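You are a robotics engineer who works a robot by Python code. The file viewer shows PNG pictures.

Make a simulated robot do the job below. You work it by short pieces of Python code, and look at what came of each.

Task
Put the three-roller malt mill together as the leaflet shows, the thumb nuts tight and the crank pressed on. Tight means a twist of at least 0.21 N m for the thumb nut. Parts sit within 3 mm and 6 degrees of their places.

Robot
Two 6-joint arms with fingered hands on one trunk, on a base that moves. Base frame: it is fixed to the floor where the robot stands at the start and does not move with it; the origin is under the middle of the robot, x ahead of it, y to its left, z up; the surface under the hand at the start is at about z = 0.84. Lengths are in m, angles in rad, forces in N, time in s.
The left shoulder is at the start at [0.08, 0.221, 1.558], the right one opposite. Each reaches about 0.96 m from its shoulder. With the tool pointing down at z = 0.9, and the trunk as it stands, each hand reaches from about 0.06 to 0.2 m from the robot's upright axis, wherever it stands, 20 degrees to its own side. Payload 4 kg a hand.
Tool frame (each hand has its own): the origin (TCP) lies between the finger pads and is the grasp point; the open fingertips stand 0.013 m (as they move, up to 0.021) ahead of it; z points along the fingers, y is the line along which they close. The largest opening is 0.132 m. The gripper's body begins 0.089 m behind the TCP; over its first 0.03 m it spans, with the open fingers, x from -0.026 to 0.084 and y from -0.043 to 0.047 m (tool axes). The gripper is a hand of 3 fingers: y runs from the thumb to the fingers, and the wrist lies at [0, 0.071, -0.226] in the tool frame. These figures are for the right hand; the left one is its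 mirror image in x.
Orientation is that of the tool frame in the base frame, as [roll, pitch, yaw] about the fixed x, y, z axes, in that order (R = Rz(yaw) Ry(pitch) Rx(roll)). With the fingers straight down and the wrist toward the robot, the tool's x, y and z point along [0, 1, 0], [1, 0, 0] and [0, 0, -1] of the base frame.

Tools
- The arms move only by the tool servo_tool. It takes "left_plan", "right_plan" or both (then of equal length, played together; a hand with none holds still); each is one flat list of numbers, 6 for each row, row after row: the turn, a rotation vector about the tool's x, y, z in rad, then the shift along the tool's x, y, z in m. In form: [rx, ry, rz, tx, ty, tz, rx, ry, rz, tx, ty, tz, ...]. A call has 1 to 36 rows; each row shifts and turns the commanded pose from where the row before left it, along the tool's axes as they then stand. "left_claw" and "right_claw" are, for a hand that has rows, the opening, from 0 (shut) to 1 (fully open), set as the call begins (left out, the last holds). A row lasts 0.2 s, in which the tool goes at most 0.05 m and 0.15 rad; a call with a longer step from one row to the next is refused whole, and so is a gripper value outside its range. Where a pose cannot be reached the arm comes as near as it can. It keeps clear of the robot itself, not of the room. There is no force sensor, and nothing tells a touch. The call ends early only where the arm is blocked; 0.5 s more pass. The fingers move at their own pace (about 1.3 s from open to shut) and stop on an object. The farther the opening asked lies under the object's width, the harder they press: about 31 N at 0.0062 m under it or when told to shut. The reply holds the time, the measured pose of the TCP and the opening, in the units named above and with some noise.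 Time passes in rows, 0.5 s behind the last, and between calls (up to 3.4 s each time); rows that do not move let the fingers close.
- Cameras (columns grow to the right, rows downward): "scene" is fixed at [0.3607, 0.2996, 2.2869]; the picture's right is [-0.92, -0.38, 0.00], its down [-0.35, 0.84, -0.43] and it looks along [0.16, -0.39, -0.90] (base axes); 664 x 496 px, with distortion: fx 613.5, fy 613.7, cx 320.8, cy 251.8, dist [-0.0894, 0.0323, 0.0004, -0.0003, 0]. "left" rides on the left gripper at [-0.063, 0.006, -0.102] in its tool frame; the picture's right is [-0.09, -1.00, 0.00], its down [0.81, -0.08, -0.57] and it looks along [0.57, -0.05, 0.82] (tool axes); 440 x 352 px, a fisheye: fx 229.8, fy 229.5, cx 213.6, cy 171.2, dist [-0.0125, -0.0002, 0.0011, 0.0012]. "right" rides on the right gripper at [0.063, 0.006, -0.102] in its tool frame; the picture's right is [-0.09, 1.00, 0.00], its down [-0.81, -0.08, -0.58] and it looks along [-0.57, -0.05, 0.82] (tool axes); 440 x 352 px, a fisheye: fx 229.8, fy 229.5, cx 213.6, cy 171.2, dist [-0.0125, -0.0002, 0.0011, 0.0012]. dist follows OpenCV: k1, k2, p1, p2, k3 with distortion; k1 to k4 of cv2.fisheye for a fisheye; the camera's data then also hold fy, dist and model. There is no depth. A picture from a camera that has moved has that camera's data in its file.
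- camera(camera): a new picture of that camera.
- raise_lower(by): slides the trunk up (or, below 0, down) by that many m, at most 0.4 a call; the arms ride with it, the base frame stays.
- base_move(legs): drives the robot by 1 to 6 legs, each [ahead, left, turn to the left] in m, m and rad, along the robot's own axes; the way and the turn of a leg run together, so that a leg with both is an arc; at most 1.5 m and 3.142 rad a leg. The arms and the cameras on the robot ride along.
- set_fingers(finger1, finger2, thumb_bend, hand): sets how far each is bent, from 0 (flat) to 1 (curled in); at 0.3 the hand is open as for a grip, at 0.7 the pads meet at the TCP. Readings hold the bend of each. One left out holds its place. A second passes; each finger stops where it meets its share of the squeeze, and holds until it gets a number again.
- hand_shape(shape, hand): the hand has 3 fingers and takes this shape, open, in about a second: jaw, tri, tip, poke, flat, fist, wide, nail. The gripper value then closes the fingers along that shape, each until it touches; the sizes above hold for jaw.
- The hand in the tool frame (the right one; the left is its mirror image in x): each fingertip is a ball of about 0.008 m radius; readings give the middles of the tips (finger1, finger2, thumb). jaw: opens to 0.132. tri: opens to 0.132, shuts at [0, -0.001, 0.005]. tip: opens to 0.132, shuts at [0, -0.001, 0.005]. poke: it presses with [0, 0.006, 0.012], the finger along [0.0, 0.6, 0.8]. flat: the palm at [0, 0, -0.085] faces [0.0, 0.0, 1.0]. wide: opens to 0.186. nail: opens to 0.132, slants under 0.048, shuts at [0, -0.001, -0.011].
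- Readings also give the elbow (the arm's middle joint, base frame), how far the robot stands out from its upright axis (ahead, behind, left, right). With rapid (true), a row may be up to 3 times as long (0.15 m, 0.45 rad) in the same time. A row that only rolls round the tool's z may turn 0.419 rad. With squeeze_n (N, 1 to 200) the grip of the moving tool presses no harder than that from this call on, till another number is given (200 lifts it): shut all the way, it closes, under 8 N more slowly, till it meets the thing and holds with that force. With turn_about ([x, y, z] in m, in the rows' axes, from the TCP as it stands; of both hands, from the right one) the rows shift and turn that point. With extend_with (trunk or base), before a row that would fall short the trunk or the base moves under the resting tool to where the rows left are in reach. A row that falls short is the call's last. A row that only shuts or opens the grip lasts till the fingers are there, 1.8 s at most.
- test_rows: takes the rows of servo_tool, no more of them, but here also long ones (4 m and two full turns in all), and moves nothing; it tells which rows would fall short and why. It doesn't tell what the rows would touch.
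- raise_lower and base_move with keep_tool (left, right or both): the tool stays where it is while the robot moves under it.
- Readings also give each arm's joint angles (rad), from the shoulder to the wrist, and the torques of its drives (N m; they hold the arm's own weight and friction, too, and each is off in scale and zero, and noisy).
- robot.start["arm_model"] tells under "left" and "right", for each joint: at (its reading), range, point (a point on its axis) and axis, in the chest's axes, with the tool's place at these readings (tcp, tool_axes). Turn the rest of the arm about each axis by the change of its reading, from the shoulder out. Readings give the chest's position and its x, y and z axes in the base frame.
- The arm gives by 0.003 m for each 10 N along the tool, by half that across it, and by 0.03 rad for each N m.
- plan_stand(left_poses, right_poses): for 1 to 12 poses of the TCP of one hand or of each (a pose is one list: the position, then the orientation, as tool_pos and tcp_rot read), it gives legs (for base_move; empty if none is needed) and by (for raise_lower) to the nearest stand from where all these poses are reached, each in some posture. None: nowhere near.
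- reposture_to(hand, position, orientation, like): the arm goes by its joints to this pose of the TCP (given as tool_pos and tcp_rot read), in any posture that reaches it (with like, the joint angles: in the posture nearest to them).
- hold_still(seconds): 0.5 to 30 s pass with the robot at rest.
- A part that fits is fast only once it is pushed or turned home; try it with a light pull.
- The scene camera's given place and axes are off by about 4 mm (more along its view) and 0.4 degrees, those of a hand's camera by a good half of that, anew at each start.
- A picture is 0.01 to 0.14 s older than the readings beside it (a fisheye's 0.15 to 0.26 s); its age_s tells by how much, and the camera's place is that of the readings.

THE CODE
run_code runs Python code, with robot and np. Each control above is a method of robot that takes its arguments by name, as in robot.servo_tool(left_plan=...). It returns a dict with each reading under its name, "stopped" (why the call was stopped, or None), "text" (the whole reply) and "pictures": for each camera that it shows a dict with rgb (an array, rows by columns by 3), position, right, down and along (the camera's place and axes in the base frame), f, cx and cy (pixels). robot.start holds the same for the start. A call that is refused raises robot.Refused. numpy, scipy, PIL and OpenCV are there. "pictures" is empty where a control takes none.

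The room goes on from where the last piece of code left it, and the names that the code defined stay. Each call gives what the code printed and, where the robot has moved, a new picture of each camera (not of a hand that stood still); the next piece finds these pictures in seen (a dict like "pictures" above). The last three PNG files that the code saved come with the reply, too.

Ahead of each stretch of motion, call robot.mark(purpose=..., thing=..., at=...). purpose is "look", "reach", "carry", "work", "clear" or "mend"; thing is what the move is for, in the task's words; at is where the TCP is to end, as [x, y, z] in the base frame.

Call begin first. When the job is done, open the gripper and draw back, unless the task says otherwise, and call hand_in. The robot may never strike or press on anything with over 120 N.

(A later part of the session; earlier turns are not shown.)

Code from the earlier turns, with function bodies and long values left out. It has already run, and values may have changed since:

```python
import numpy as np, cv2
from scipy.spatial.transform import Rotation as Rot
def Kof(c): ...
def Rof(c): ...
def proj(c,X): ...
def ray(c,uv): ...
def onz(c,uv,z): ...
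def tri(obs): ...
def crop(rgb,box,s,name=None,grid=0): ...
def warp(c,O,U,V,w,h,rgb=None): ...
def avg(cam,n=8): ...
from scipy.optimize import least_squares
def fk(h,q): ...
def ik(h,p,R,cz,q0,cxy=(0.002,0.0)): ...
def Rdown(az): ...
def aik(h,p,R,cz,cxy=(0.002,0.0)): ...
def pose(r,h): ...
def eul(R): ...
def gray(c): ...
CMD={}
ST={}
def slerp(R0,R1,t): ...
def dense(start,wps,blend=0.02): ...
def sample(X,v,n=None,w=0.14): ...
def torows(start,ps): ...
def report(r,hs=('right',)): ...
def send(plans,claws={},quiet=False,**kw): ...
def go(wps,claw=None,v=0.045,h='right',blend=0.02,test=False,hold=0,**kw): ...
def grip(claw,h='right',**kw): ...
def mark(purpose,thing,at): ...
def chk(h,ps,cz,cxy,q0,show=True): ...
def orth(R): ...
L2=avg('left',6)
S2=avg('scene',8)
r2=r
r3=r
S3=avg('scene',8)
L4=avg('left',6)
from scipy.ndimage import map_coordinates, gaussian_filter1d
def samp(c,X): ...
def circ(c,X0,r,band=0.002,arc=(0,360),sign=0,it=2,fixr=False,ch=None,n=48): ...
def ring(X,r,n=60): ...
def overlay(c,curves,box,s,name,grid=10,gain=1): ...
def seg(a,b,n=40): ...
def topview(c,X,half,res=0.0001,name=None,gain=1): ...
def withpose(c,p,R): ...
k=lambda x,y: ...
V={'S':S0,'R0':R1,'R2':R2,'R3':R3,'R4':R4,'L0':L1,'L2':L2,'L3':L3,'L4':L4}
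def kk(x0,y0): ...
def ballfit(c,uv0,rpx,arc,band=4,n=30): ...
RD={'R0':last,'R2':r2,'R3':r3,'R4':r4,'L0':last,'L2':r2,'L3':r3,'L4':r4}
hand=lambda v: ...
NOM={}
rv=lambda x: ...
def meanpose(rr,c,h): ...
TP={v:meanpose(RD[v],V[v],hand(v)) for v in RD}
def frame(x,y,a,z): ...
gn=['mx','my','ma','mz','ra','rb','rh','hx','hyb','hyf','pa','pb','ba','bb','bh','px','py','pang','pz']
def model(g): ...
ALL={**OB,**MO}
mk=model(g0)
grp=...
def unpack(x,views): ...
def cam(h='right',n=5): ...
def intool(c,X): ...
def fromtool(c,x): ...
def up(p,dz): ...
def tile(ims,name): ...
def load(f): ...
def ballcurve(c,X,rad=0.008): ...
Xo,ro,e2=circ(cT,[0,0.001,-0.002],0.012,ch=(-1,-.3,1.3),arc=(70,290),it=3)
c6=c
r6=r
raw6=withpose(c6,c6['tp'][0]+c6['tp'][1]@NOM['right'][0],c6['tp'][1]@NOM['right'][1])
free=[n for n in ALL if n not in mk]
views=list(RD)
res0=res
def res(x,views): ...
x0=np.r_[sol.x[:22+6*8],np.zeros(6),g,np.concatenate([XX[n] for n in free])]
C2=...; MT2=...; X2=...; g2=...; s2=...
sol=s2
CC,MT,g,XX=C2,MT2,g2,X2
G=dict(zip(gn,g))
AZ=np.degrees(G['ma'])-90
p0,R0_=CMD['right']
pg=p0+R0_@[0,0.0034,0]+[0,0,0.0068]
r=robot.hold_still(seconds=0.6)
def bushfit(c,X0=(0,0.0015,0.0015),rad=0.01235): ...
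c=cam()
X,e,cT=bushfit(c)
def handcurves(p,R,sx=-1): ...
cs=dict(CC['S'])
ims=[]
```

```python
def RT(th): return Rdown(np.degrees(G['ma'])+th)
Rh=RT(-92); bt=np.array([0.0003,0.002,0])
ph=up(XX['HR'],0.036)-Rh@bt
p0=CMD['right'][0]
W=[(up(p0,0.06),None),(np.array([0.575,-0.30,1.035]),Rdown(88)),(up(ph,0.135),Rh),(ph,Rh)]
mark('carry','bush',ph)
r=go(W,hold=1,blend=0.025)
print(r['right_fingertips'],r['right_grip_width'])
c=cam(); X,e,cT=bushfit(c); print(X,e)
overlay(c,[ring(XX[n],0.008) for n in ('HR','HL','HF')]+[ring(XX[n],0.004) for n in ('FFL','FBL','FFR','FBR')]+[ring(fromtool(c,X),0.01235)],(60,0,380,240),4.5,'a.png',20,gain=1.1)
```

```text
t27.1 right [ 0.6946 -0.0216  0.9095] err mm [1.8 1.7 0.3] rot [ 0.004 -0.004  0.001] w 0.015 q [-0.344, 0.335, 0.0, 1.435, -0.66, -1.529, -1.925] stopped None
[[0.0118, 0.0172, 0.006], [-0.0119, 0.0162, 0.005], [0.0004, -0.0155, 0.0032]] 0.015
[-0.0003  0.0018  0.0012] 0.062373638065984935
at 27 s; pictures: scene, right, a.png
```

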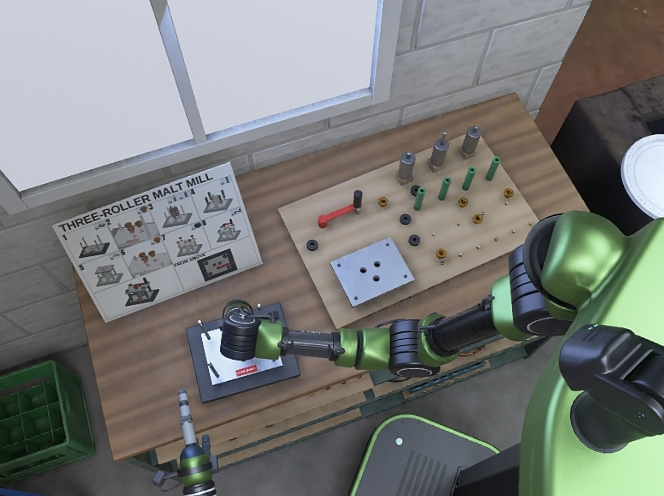

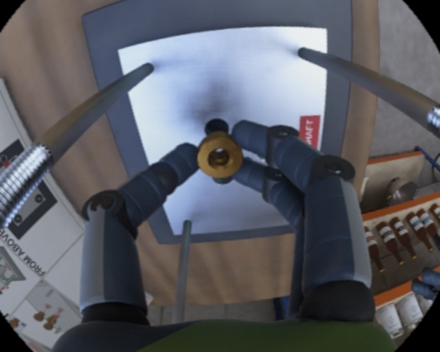

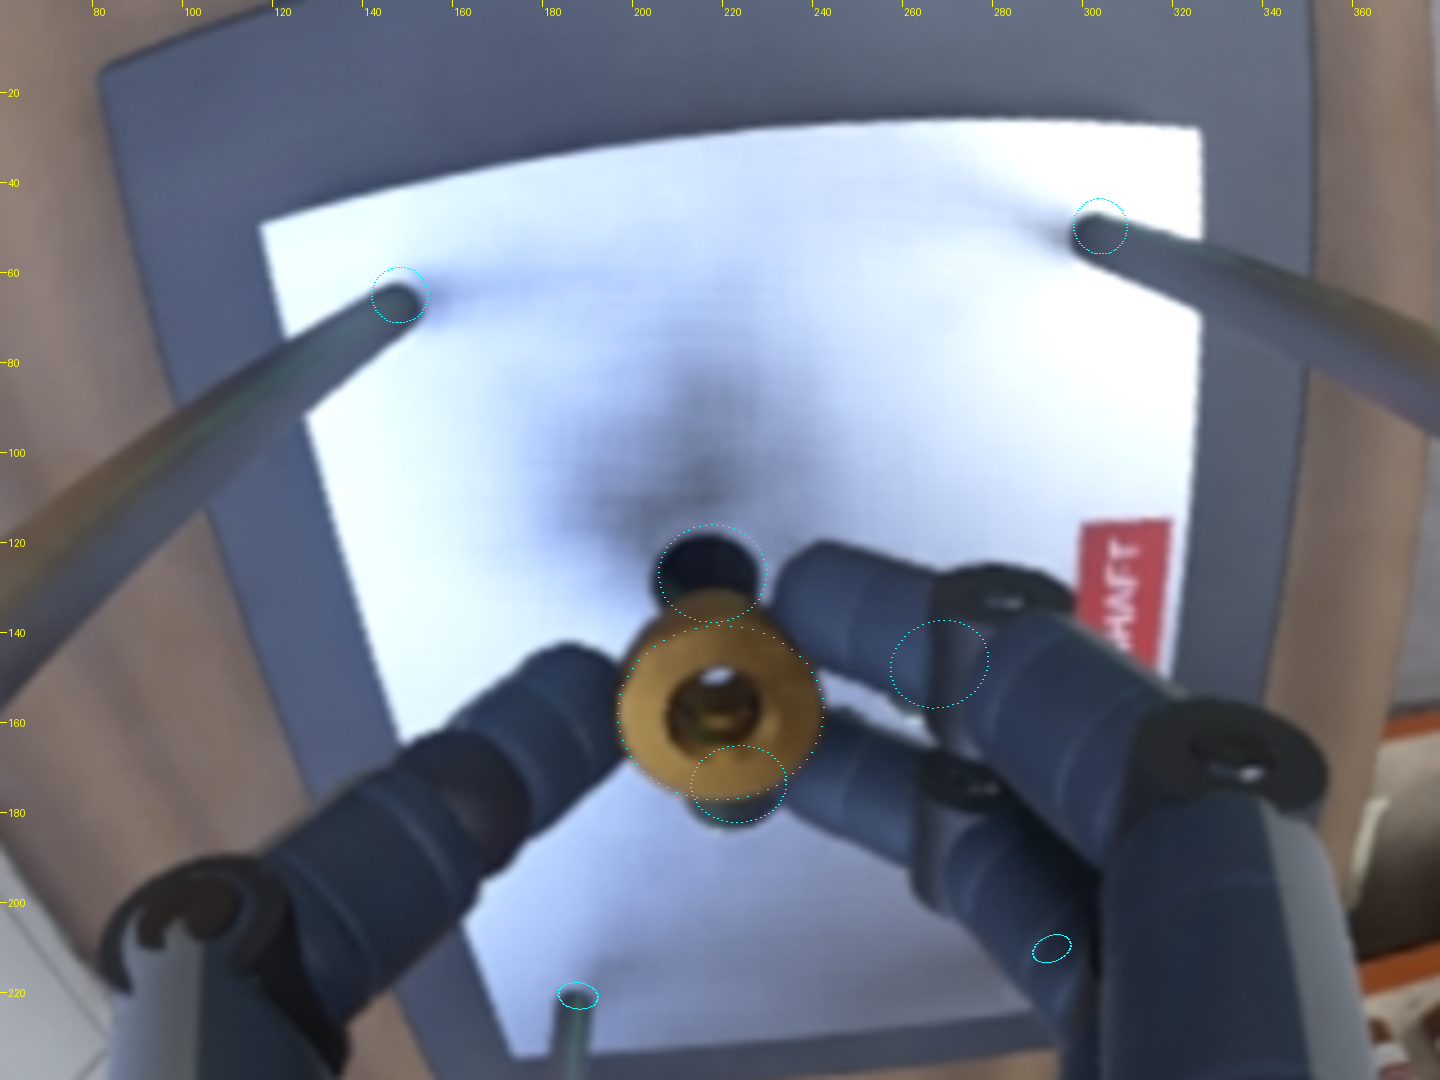

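```python
lib7=r'''
def findedges(c,P,Nrm,band,sign=0,ns=31,ch=None):
    "P: 3D points, Nrm: 3D directions; returns pixel of strongest edge along each, and its strength"
    t=np.linspace(-band,band,ns); X=P[:,None]+Nrm[:,None]*t[None,:,None]
    v,uv=samp(c,X); g=np.gradient(gaussian_filter1d(v,1.2,axis=1),axis=1)
    g=g@np.array(ch,float) if ch is not None else (sign*g.sum(-1) if sign else np.linalg.norm(g,axis=-1))
    k=np.argmax(g[:,1:-1],1)+1; i=np.arange(len(P)); den=g[i,k-1]-2*g[i,k]+g[i,k+1]
    dk=np.clip(0.5*(g[i,k-1]-g[i,k+1])/np.where(abs(den)<1e-9,-1e-9,den),-1,1)
    E=P+Nrm*(t[k]+dk*(t[1]-t[0]))[:,None]; e=proj(c,E); H,W=c['rgb'].shape[:2]
    ok=(k>1)&(k<ns-2)&(e[:,0]>3)&(e[:,0]<W-4)&(e[:,1]>3)&(e[:,1]<H-4)
    if c['model']=='fisheye': ok&=np.hypot(e[:,0]-c['cx'],e[:,1]-c['cy'])<245
    return e,g[i,k]*ok
def handmask(c,uv,grow=0.003):
    "True where the pixel is free of the fingers and palm"
    if 'tips' not in c or c['model']!='fisheye': return np.ones(len(uv),bool)
    v=ray(c,uv)@c['tp'][1]; o=intool(c,c['position']); ok=uv[:,1]<315
    for t in c['tips']:
        s=np.sign(t[1]); kn=np.array([t[0],s*(0.045+0.3*abs(t[1])),-0.032]); b=np.array([t[0],s*0.035,-0.09])
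        for A,B_,r0,r1 in ((t,kn,0.008,0.016),(kn,b,0.017,0.015)):
            for a in np.linspace(0,1,9):
                q=A+(B_-A)*a-o; ok&=np.linalg.norm(np.cross(v,q),axis=1)>r0+(r1-r0)*a+grow
    return ok
def rectpts(F,a,b,z,n=24):
    P=[];Nn=[]
    for (x0,y0,x1,y1,nx,ny) in ((-a,-b,a,-b,0,-1),(a,-b,a,b,1,0),(a,b,-a,b,0,1),(-a,b,-a,-b,-1,0)):
        for s in np.linspace(0.03,0.97,n): P.append(F(x0+(x1-x0)*s,y0+(y1-y0)*s,z)); Nn.append(F(nx,ny,0)-F(0,0,0))
    return np.array(P),np.array(Nn)
def circpts(X,r,n=24,s=1):
    a=np.linspace(0,2*np.pi,n,endpoint=False); d=np.c_[np.cos(a),np.sin(a),0*a]; return np.array(X)+r*d,s*d
def localize(c,P,Nn,sign=-1,bands=(0.004,0.0015),extra=None,rs=0.002,verbose=True,minf=0.25):
    "move the camera so that the modelled horizontal edges meet the picture; returns corrected view"
    c0=c; p0=c['position']; R0=Rof(c); x=np.zeros(7)
    mk_=lambda x:withpose(c0,p0+x[:3],Rot.from_rotvec(x[3:6]).as_matrix()@R0)
    for band in bands:
        cc=mk_(x); e,w=findedges(cc,P,Nn,band,sign); ok=(w>0)&handmask(c0,e)
        if extra is not None: ok&=extra(e)
        ok&=w>minf*np.percentile(w[ok],70)
        dist=np.linalg.norm(P[ok]-p0,axis=1)
        def f(x):
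            E=onz(mk_(x),e[ok],P[ok,2]); return np.r_[((E-P[ok])*Nn[ok]).sum(1)/dist*230/0.3-x[6]/0.3,x[:3]/0.003,x[3:6]/rs,x[6]/0.3]
        s=least_squares(f,x,loss='cauchy',x_scale=[1e-3]*6+[.1]); x=s.x
    d=mk_(x); R=Rot.from_rotvec(x[3:6]).as_matrix(); d['tp']=(d['position']+R@(c0['tp'][0]-p0),R@c0['tp'][1]); d['edges']=e[ok]
    if verbose: print('localize: n',ok.sum(),'shift mm',(x[:3]*1000).round(1),'rot',x[3:6].round(4),'bias px %.2f'%x[6],'res %.2f'%(np.median(abs(s.fun[:ok.sum()]))*0.3),'true-cmd mm',((d['tp'][0]-c0['cmd'][0])*1000).round(1),'rot',Rot.from_matrix(d['tp'][1]@c0['cmd'][1].T).as_rotvec().round(3))
    return d
def MF(): return frame(G['mx'],G['my'],G['ma'],G['mz'])
'''
open('lib7.py','w').write(lib7); exec(lib7)
PE,NE=rectpts(MF(),0.085,0.065,0)
d=localize(c,PE,NE); c7=c; d7=d
Xh,rh,e=circ(d,XX['HR'],0.008,sign=1,arc=(np.degrees(G['ma'])-95,np.degrees(G['ma'])+95),band=0.0015); print('hole',(Xh-XX['HR'])*1000,rh,e)
print('hole in tool',intool(d,XX['HR']),intool(d,Xh),'bush',X)
overlay(d,[ring(XX[n],0.008) for n in ('HR','HL','HF')]+[ring(XX[n],0.003) for n in ('FFL','FBL','FFR','FBR')]+[PE],(100,10,340,240),5,'a.png',20)
cl=cam('left'); dl=localize(cl,PE,NE,sign=0)
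bw=lambda dz,r_:ring(fromtool(d,X+[0,0,dz]),r_)
a=overlay(dl,[bw(0,0.0123),bw(0.007,0.0123),bw(0.017,0.0078),ring(XX['HR'],0.008)],(160,125,230,195),10,None,gain=1.5); b=crop(cl['rgb']*1.5,(160,125,230,195),10)
tile([a.rotate(90),b.rotate(90)],'b.png')
```

```text
localize: n 45 shift mm [-2.  -0.4  0.1] rot [-0.0006  0.0009  0.0007] bias px 0.09 res 0.05 true-cmd mm [-0.7  1.1  0.9] rot [ 0.002 -0.004  0.002]
hole [-0.153  -0.2757  0.    ] 0.00823138945454389 0.06883899161110597
hole in tool [0.0005 0.0007 0.0369] [0.0008 0.0006 0.0369] bush [-0.0003  0.0018  0.0012]
localize: n 79 shift mm [-0.4 -2.2 -0. ] rot [0.0024 0.0005 0.0008] bias px 0.23 res 0.22 true-cmd mm [ 0.6 -0.6 -2.1] rot [0.002 0.001 0.002]
at 27 s; pictures: a.png, b.png
```

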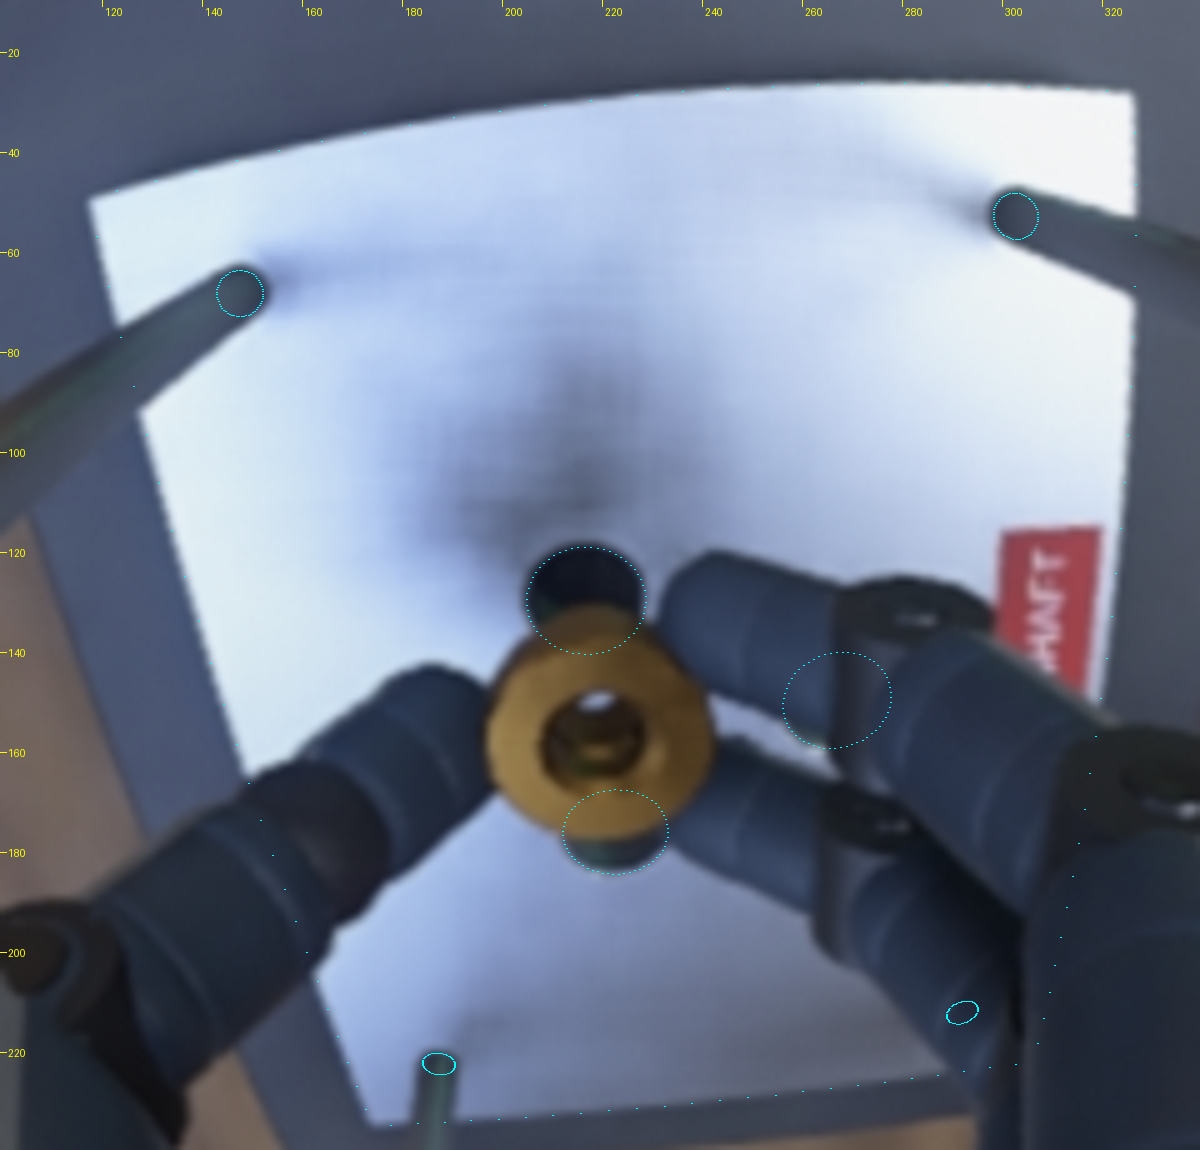

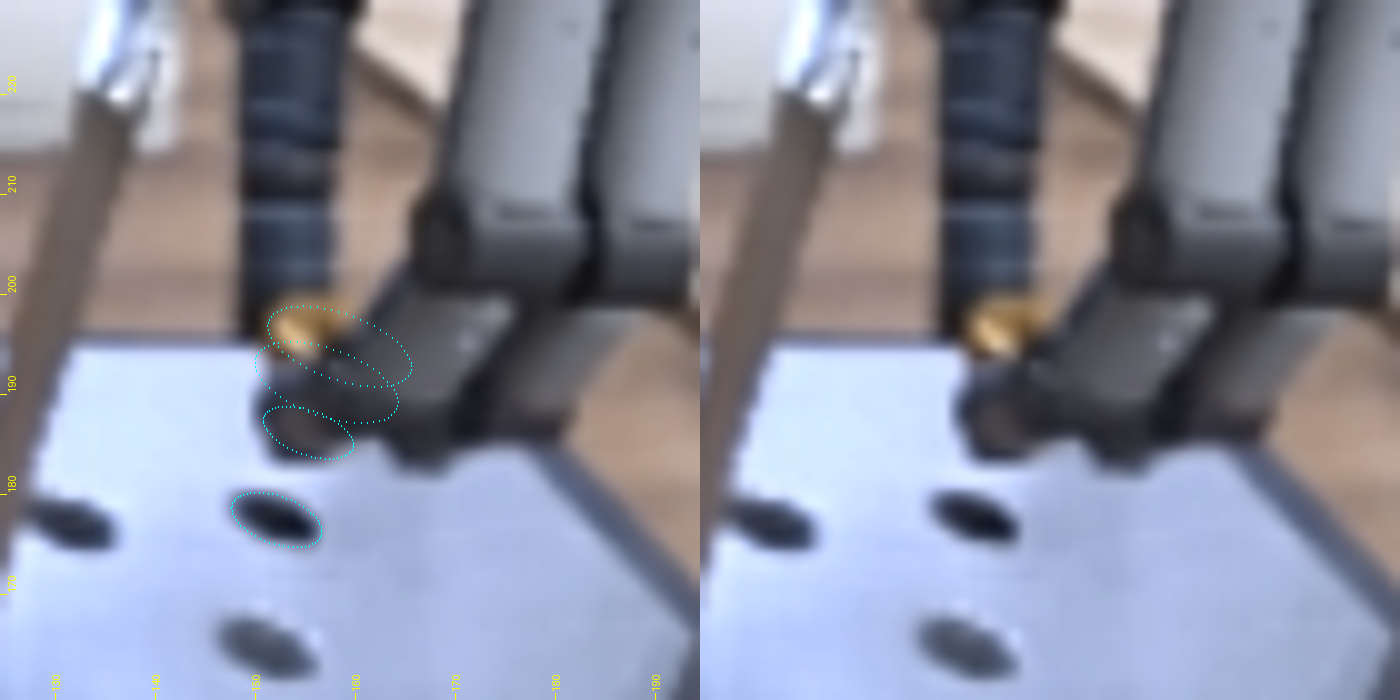

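```python
p0,Rc_=CMD['right']; dxy=XX['HR']+[-0.0001,-0.0001,0]-fromtool(d,[-0.0004,0.0018,0.018]); dxy[2]=0
dz=d['tp'][0][2]-G['mz']-0.014; print(dxy,dz)
mark('carry','bush',up(p0+dxy,-dz))
r=go([(up(p0+dxy,-0.010),None),(up(p0+dxy,-dz),None)],v=0.005,blend=0.003,hold=1); print(r['right_fingertips'],r['right_joint torques'])
c=cam(); X,e,cT=bushfit(c); d=localize(c,PE,NE); print('bush',X,e,'hole',intool(d,XX['HR']))
overlay(d,[ring(XX['HR'],0.008),ring(fromtool(d,X),0.01235)],(160,100,280,200),8,'a.png')
cl=cam('left'); crop(cl['rgb']*1.5,(150,125,220,195),10).rotate(90).save('b.png')
```

```text
[-0.0001 -0.0015  0.    ] 0.02286194694984102
t28.7 right [ 0.6922 -0.0251  0.8922] err mm [-0.4 -0.3  5.8] rot [ 0.004 -0.007  0.001] w 0.0158 q [-0.339, 0.33, 0.0, 1.384, -0.661, -1.482, -1.894] stopped None
[[0.0117, 0.0165, 0.0048], [-0.0119, 0.0162, 0.005], [0.0004, -0.0155, 0.0032]] [1.33, 10.05, 0.35, 4.42, -0.05, -0.35, 0.07]
localize: n 44 shift mm [-0.6 -0.6 -0.5] rot [-0.0009  0.0015  0.0007] bias px 0.08 res 0.08 true-cmd mm [-0.4 -0.5  5. ] rot [ 0.002 -0.005  0.002]
bush [ 0.0007  0.0019 -0.0011] 0.05858958583710934 hole [-0.0012  0.0033  0.0181]
at 29 s; pictures: scene, right, a.png, b.png
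```

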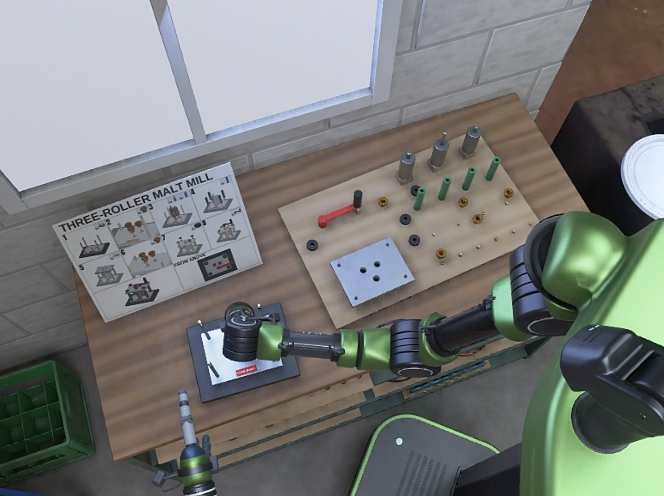

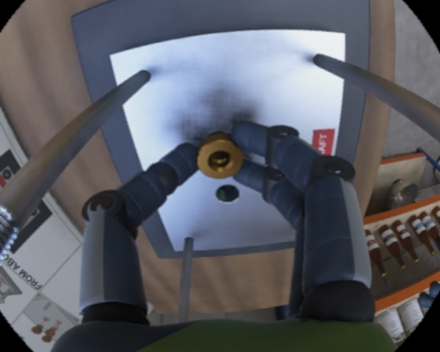

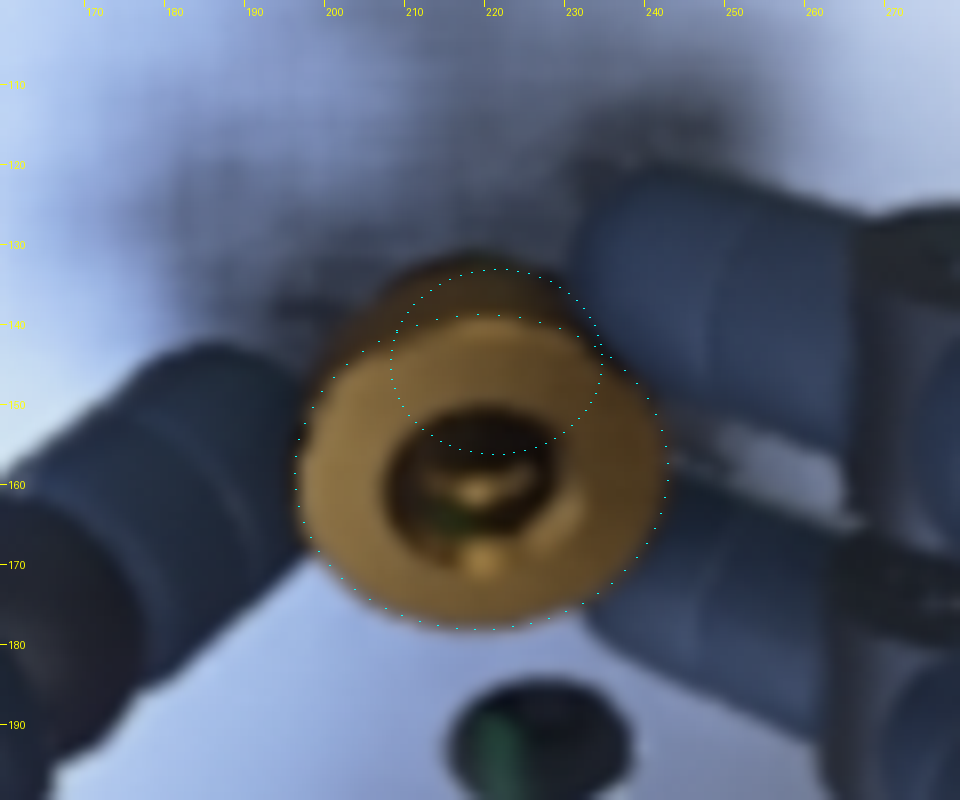

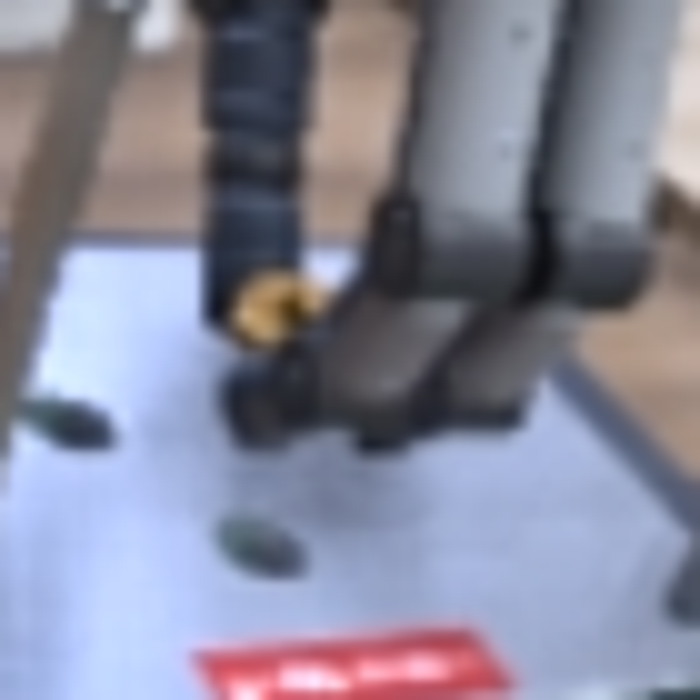

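```python
cl=cam('left',12); dl2=localize(cl,PE,NE,sign=0)
ims=[]
for dd,dv,Xb in ((d7,dl,np.array([-0.0003,0.0018,0.0012])),(d,dl2,X)):
    bw=lambda dz,r_:ring(fromtool(dd,Xb+[0,0,dz]),r_)
    cur=[bw(0,0.0123),bw(0.018,0.0078),ring(XX['HR'],0.008)]+[ballcurve(dv,fromtool(dd,t)) for t in dd['tips']]
    ims.append(overlay(dv,cur,(160,135,215,190),14,None,grid=0,gain=2.0).rotate(90))
tile(ims,'a.png')
tile([crop(255*(v['rgb']/255)**0.5,(160,135,215,190),14).rotate(90) for v in (dl,dl2)],'b.png')
tile([crop(255*(v['rgb']/255)**0.5,(170,110,270,195),7.5) for v in (d7,d)],'c.png')
```

```text
localize: n 77 shift mm [-1.1 -2.5 -1.3] rot [-0.0003  0.0006  0.0038] bias px 0.12 res 0.22 true-cmd mm [-0.2 -0.8 -3. ] rot [-0.001  0.001  0.004]
at 29 s; pictures: a.png, b.png, c.png
```

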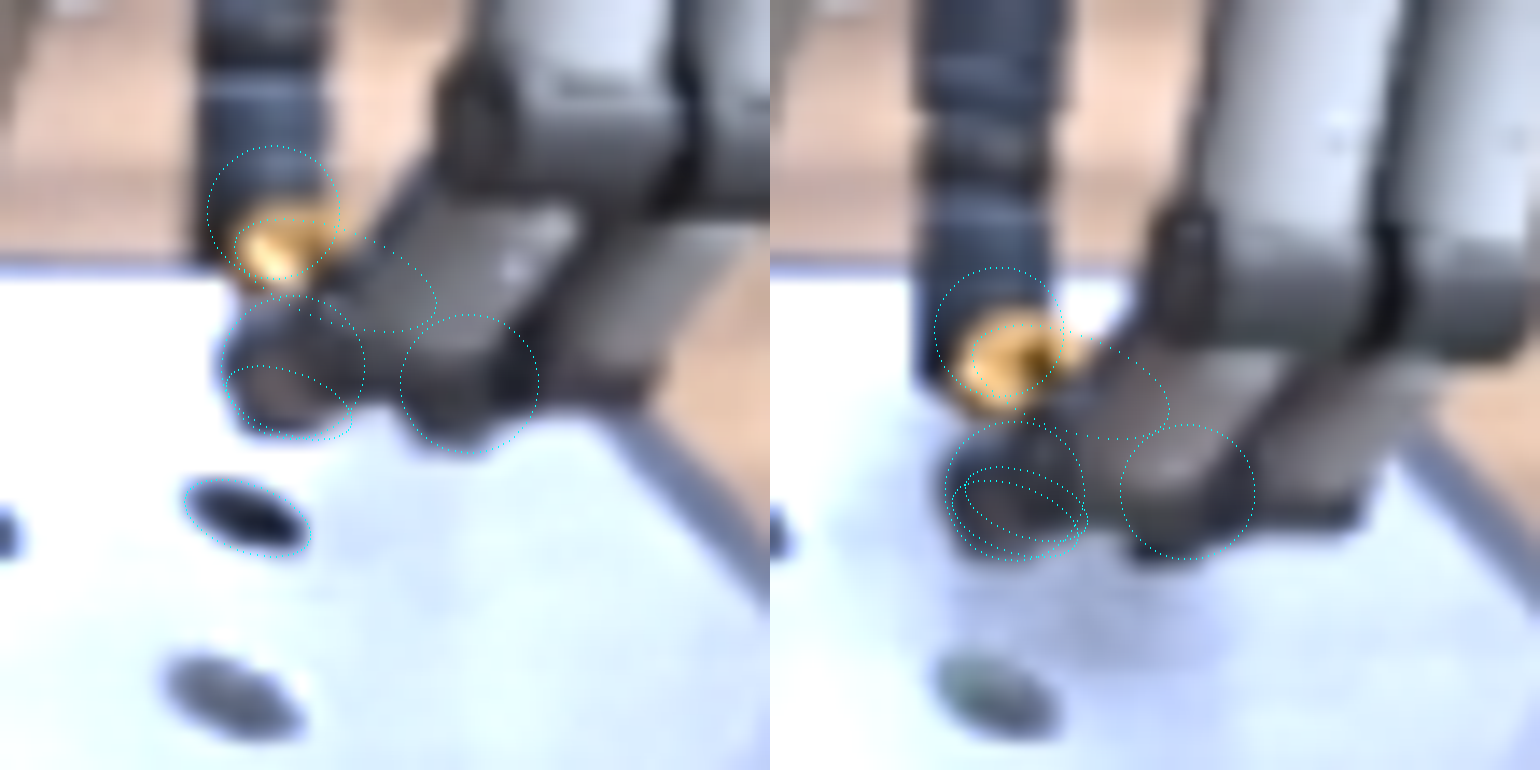

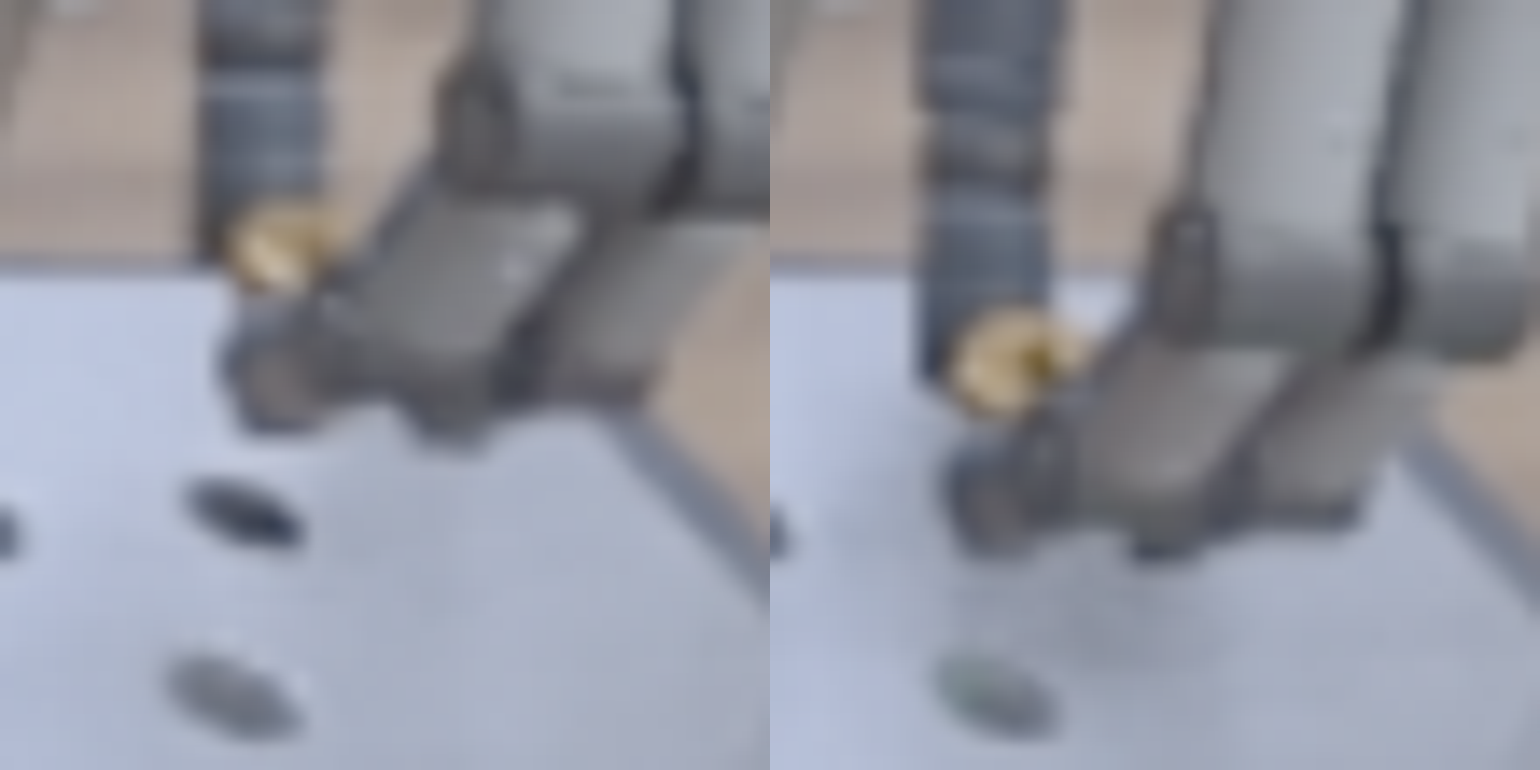

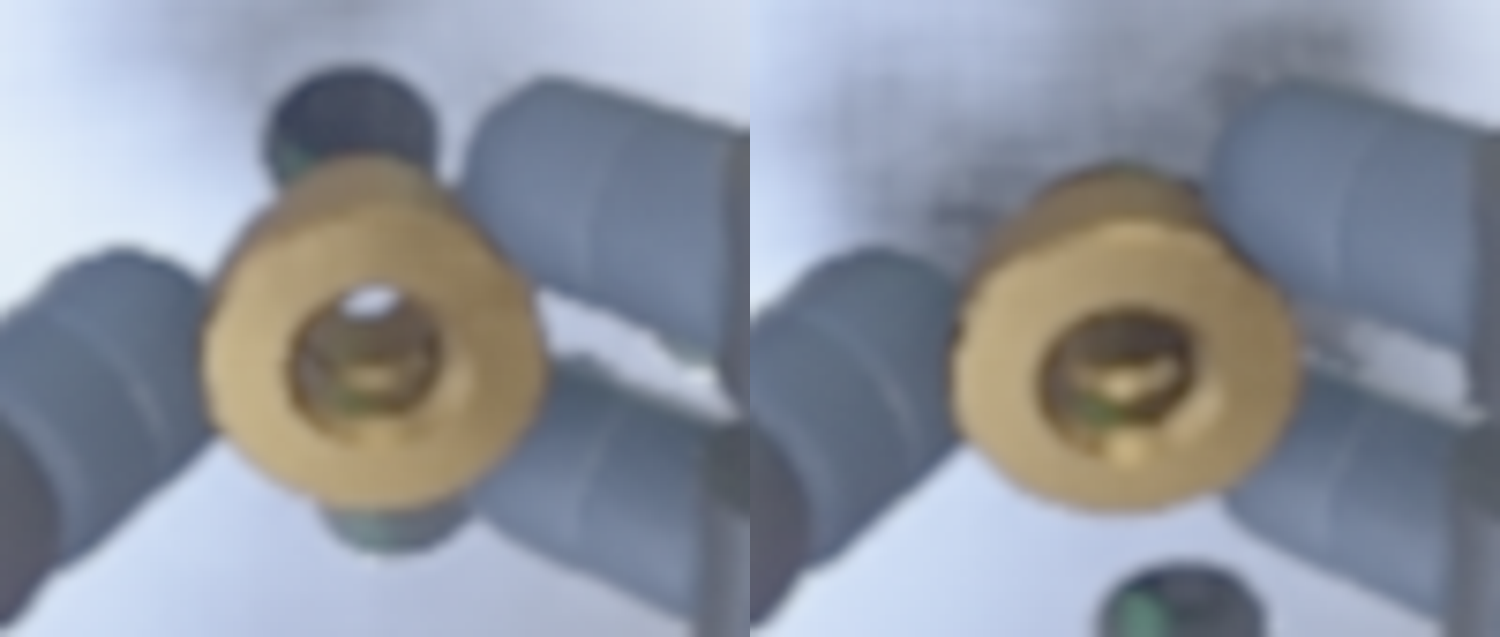

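```python
p0,Rc_=CMD['right']
mark('mend','bush',up(p0,0.006))
r=go([(up(p0,0.0062)+Rc_@[-0.0008,0,0],None)],v=0.01,hold=2); print(r['right_fingertips'],r['right_joint torques'])
c=cam(n=8); X,e,cT=bushfit(c); d=localize(c,PE,NE); print('bush',X,e,'hole',intool(d,XX['HR']))
a=overlay(d,[ring(XX['HR'],0.008),ring(fromtool(d,X),0.01235)],(170,110,270,195),7.5,None,gain=1.7)
tile([a,crop(255*(d['rgb']/255)**0.5,(170,110,270,195),7.5)],'a.png')
```

```text
t29.6 right [ 0.6946 -0.0247  0.8928] err mm [ 1.3 -0.4  0.2] rot [ 0.005 -0.002  0.002] w 0.0157 q [-0.34, 0.33, 0.0, 1.391, -0.66, -1.489, -1.899] stopped None
[[0.0119, 0.0168, 0.0057], [-0.0119, 0.0162, 0.005], [0.0004, -0.0155, 0.0032]] [-0.02, 14.36, 0.56, 7.61, -0.51, -0.2, 0.07]
localize: n 44 shift mm [-1.5 -1.1 -1.1] rot [-0.0008  0.0012  0.0002] bias px 0.06 res 0.07 true-cmd mm [-0.8 -1.1 -0.4] rot [ 0.003 -0.001  0.002]
bush [0.0003 0.0019 0.    ] 0.04082571360803829 hole [-0.0011  0.0035  0.0189]
at 30 s; pictures: scene, a.png
```

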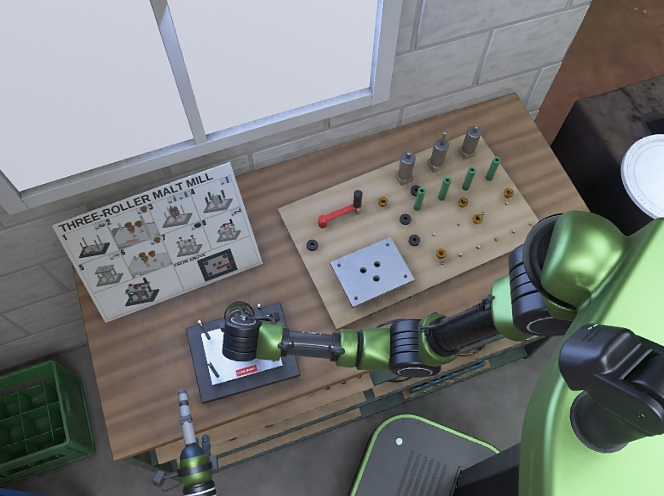

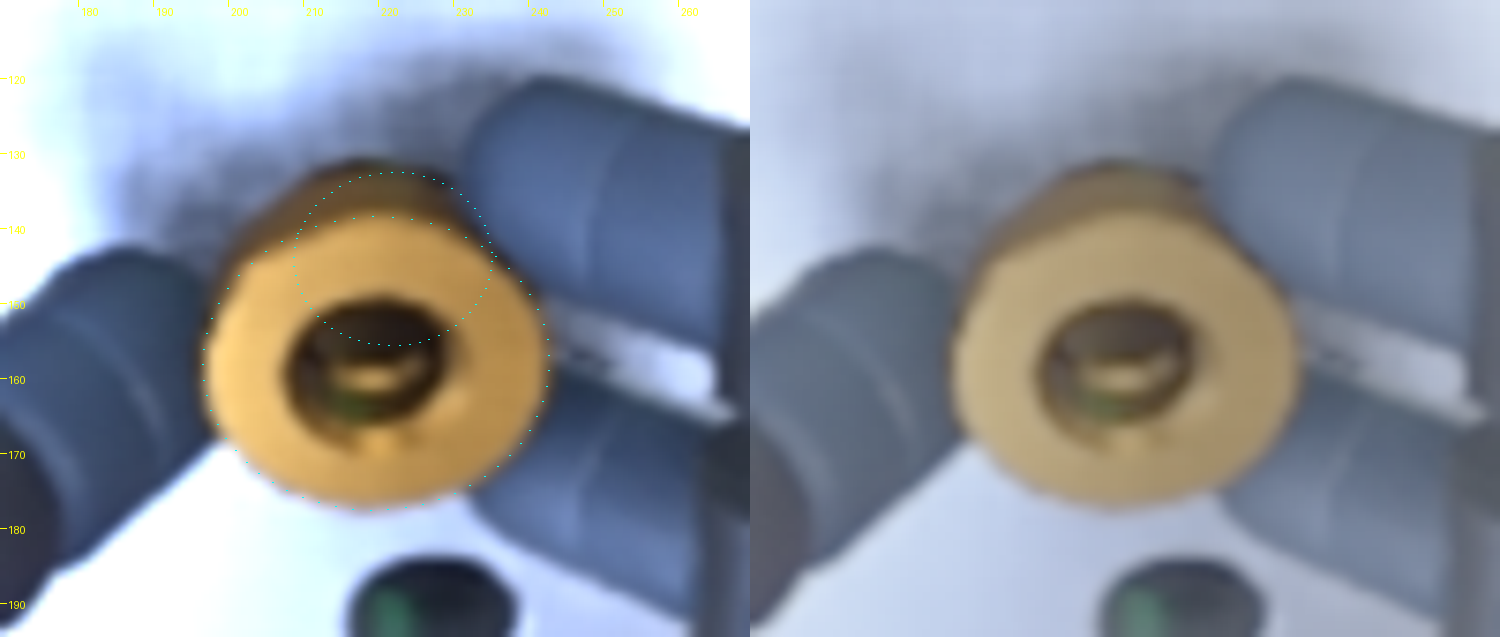

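```python
p0,Rc_=CMD['right']
mark('mend','bush',p0+Rc_@[-0.0014,0.0016,0])
r=go([(p0+Rc_@[-0.0014,0.0016,0],None)],v=0.01,hold=2); print(r['right_fingertips'],r['right_joint torques'])
c=cam(n=8); X,e,cT=bushfit(c); d=localize(c,PE,NE); print('bush',X,e,'hole',intool(d,XX['HR']))
a=overlay(d,[ring(XX['HR'],0.008),ring(fromtool(d,X),0.01235)],(170,110,270,195),7.5,None,gain=1.7)
tile([a,crop(255*(d['rgb']/255)**0.5,(170,110,270,195),7.5)],'a.png')
```

```text
t30.3 right [ 0.6943 -0.0213  0.8924] err mm [ 0.9  0.9 -0.2] rot [ 0.003 -0.004  0.002] w 0.0157 q [-0.344, 0.333, 0.0, 1.388, -0.661, -1.491, -1.895] stopped None
[[0.0119, 0.0168, 0.0057], [-0.0119, 0.0162, 0.005], [0.0004, -0.0155, 0.0032]] [-0.08, 14.95, 0.26, 7.19, -0.44, -0.14, 0.14]
localize: n 44 shift mm [-1.3 -1.8  0.9] rot [-0.001   0.0015  0.0004] bias px 0.09 res 0.08 true-cmd mm [-0.8 -1.3  0.4] rot [ 0.002 -0.002  0.002]
bush [0.0004 0.0019 0.0001] 0.04671079577425642 hole [0.0002 0.002  0.0197]
at 30 s; pictures: scene, a.png
```

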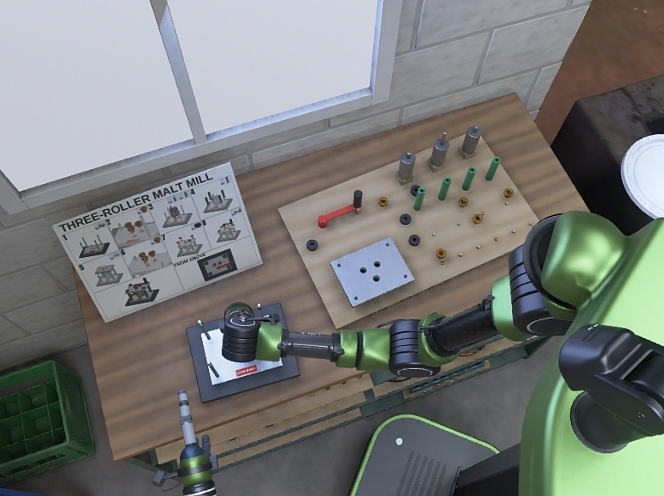

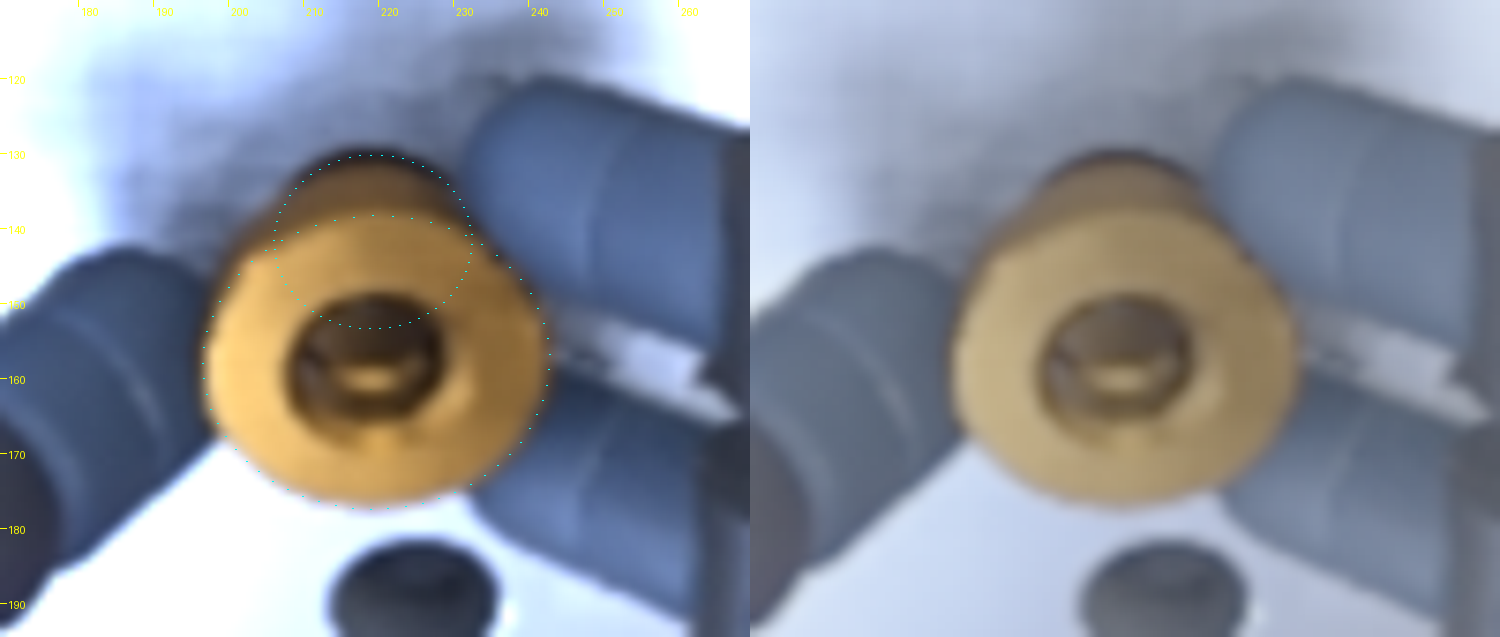

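```python
p0,Rc_=CMD['right']
mark('carry','bush',up(p0,-0.0062))
r=go([(up(p0,-0.0062),None)],v=0.002,hold=2); print(r['right_fingertips'],r['right_joint torques'])
c=cam(n=8); X,e,cT=bushfit(c); d=localize(c,PE,NE); print('bush',X,e,'hole',intool(d,XX['HR']))
a=overlay(d,[ring(XX['HR'],0.008),ring(fromtool(d,X),0.01235)],(170,110,270,195),7.5,None,gain=1.7)
tile([a,crop(255*(d['rgb']/255)**0.5,(170,110,270,195),7.5)],'a.png')
```

```text
t31.8 right [ 0.6942 -0.022   0.889 ] err mm [0.8 0.2 2.6] rot [ 0.005 -0.002  0.002] w 0.0157 q [-0.342, 0.333, 0.0, 1.374, -0.66, -1.478, -1.888] stopped None
[[0.0119, 0.0168, 0.0057], [-0.0119, 0.0162, 0.005], [0.0004, -0.0155, 0.0032]] [0.75, 14.51, 0.42, 5.77, -0.37, -0.06, 0.09]
localize: n 43 shift mm [-1.2 -0.9 -0.4] rot [-0.0009  0.0015  0.    ] bias px 0.06 res 0.06 true-cmd mm [-0.6 -1.3  2.3] rot [ 0.003 -0.002  0.001]
bush [0.0004 0.0019 0.0001] 0.053854055243554036 hole [0.0003 0.0022 0.0154]
at 32 s; pictures: scene, right, a.png
```

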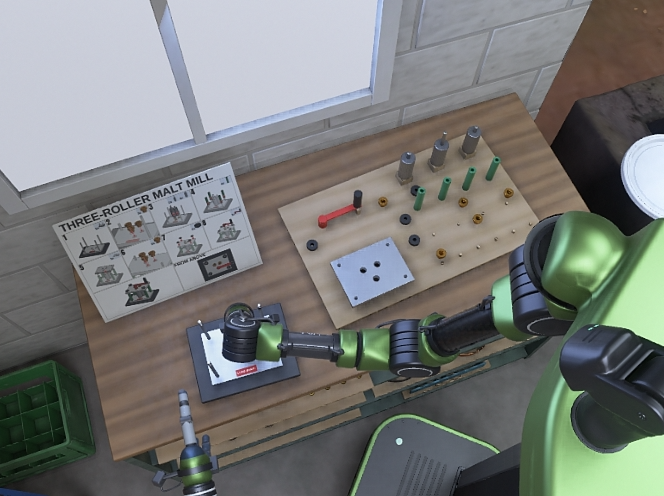

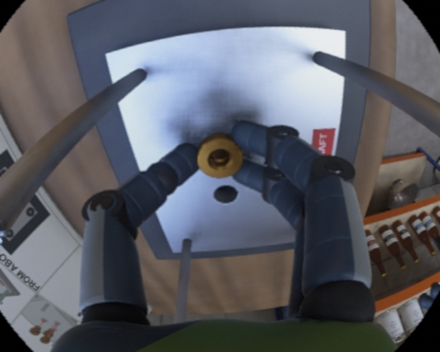

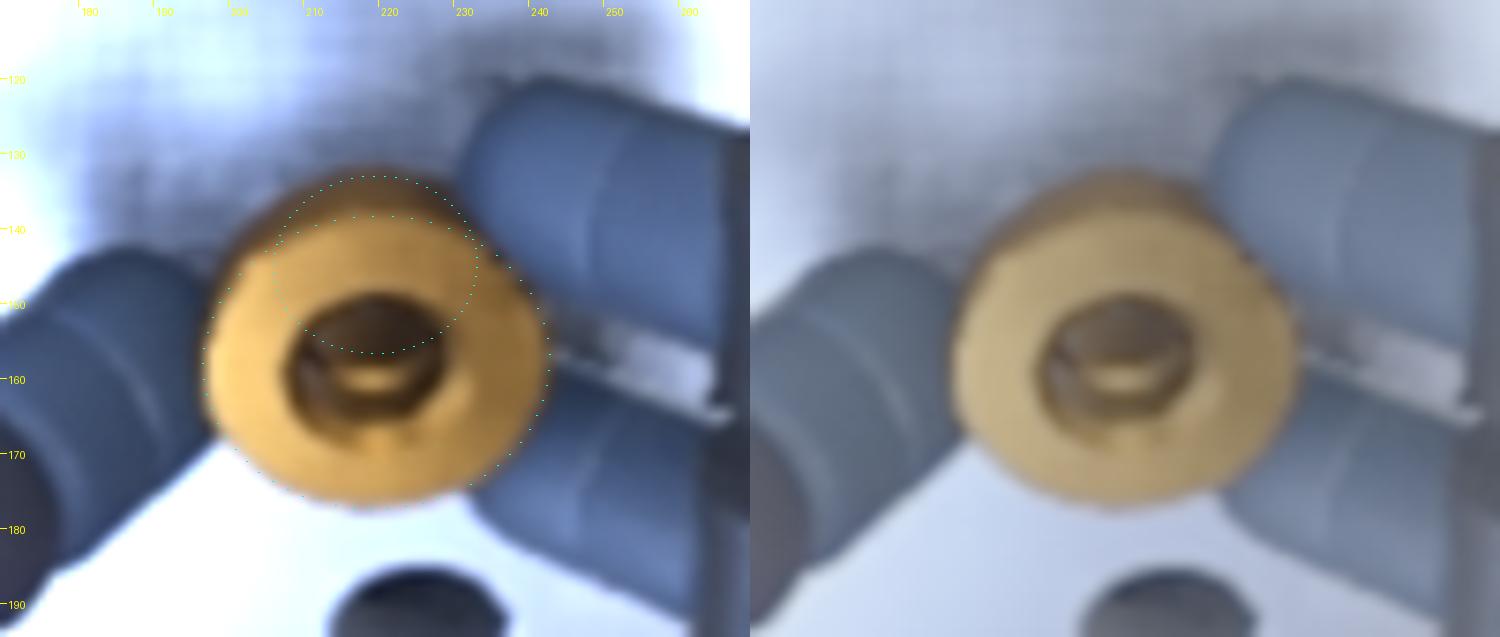

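```python
p0,Rc_=CMD['right']
mark('clear','bush',up(p0,-0.001))
r=go([(up(p0,-0.001),None)],v=0.002)
r=grip(0.25); r=go([(up(p0,0.012),None)],v=0.01,hold=2)
c=cam(n=8); d=localize(c,PE,NE); print('hole',intool(d,XX['HR']))
def seat(d,X,h0,rad=0.01235):
    X=up(X,h0)
    for i in range(3):
        X,ro,e=circ(d,X,rad,ch=(-1,-.3,1.3),arc=(np.degrees(np.arctan2(*d['tp'][1][1::-1,0]))+60,np.degrees(np.arctan2(*d['tp'][1][1::-1,0]))+300),it=2); X=d['position']+(X-d['position'])*rad/ro
    return X,e
Xs,e=seat(d,XX['HR'],0.009); print((Xs-XX['HR'])*1000,e)
a=overlay(d,[ring(up(XX['HR'],0.008),0.01235),ring(XX['HR'],0.01235)],(170,100,270,185),7.5,None,gain=1.5)
cl=cam('left',8); b=overlay(withpose(cl,dl['position'],Rof(dl)),[ring(up(XX['HR'],0.008),0.01235),ring(XX['HR'],0.01235)],(160,135,215,190),12,None,grid=0,gain=1.5).rotate(90)
tile([a,b],'a.png')
```

```text
t32.3 right [ 0.6942 -0.0219  0.8888] err mm [0.8 0.3 3.4] rot [ 0.005 -0.002  0.002] w 0.0158 q [-0.342, 0.335, 0.0, 1.372, -0.66, -1.48, -1.888] stopped None
t34.0 right [ 0.693  -0.0217  0.8874] err mm [-0.4  0.5  2. ] rot [ 0.004 -0.006  0.004] w 0.0317 q [-0.344, 0.333, 0.0, 1.368, -0.661, -1.475, -1.883] stopped None
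t35.1 right [ 0.6928 -0.0216  0.8978] err mm [-0.6  0.6 -0.6] rot [ 0.005 -0.002  0.003] w 0.0338 q [-0.344, 0.333, 0.0, 1.403, -0.66, -1.503, -1.904] stopped None
localize: n 44 shift mm [-0.7 -1.2 -0.3] rot [-0.0007  0.0009 -0.0003] bias px 0.07 res 0.07 true-cmd mm [-0.6 -0.6 -0.3] rot [ 0.004 -0.002  0.002]
hole [0.0008 0.0016 0.0248]
[1.7296 0.3569 5.179 ] 0.02899579495325247
at 35 s; pictures: scene, right, a.png
```

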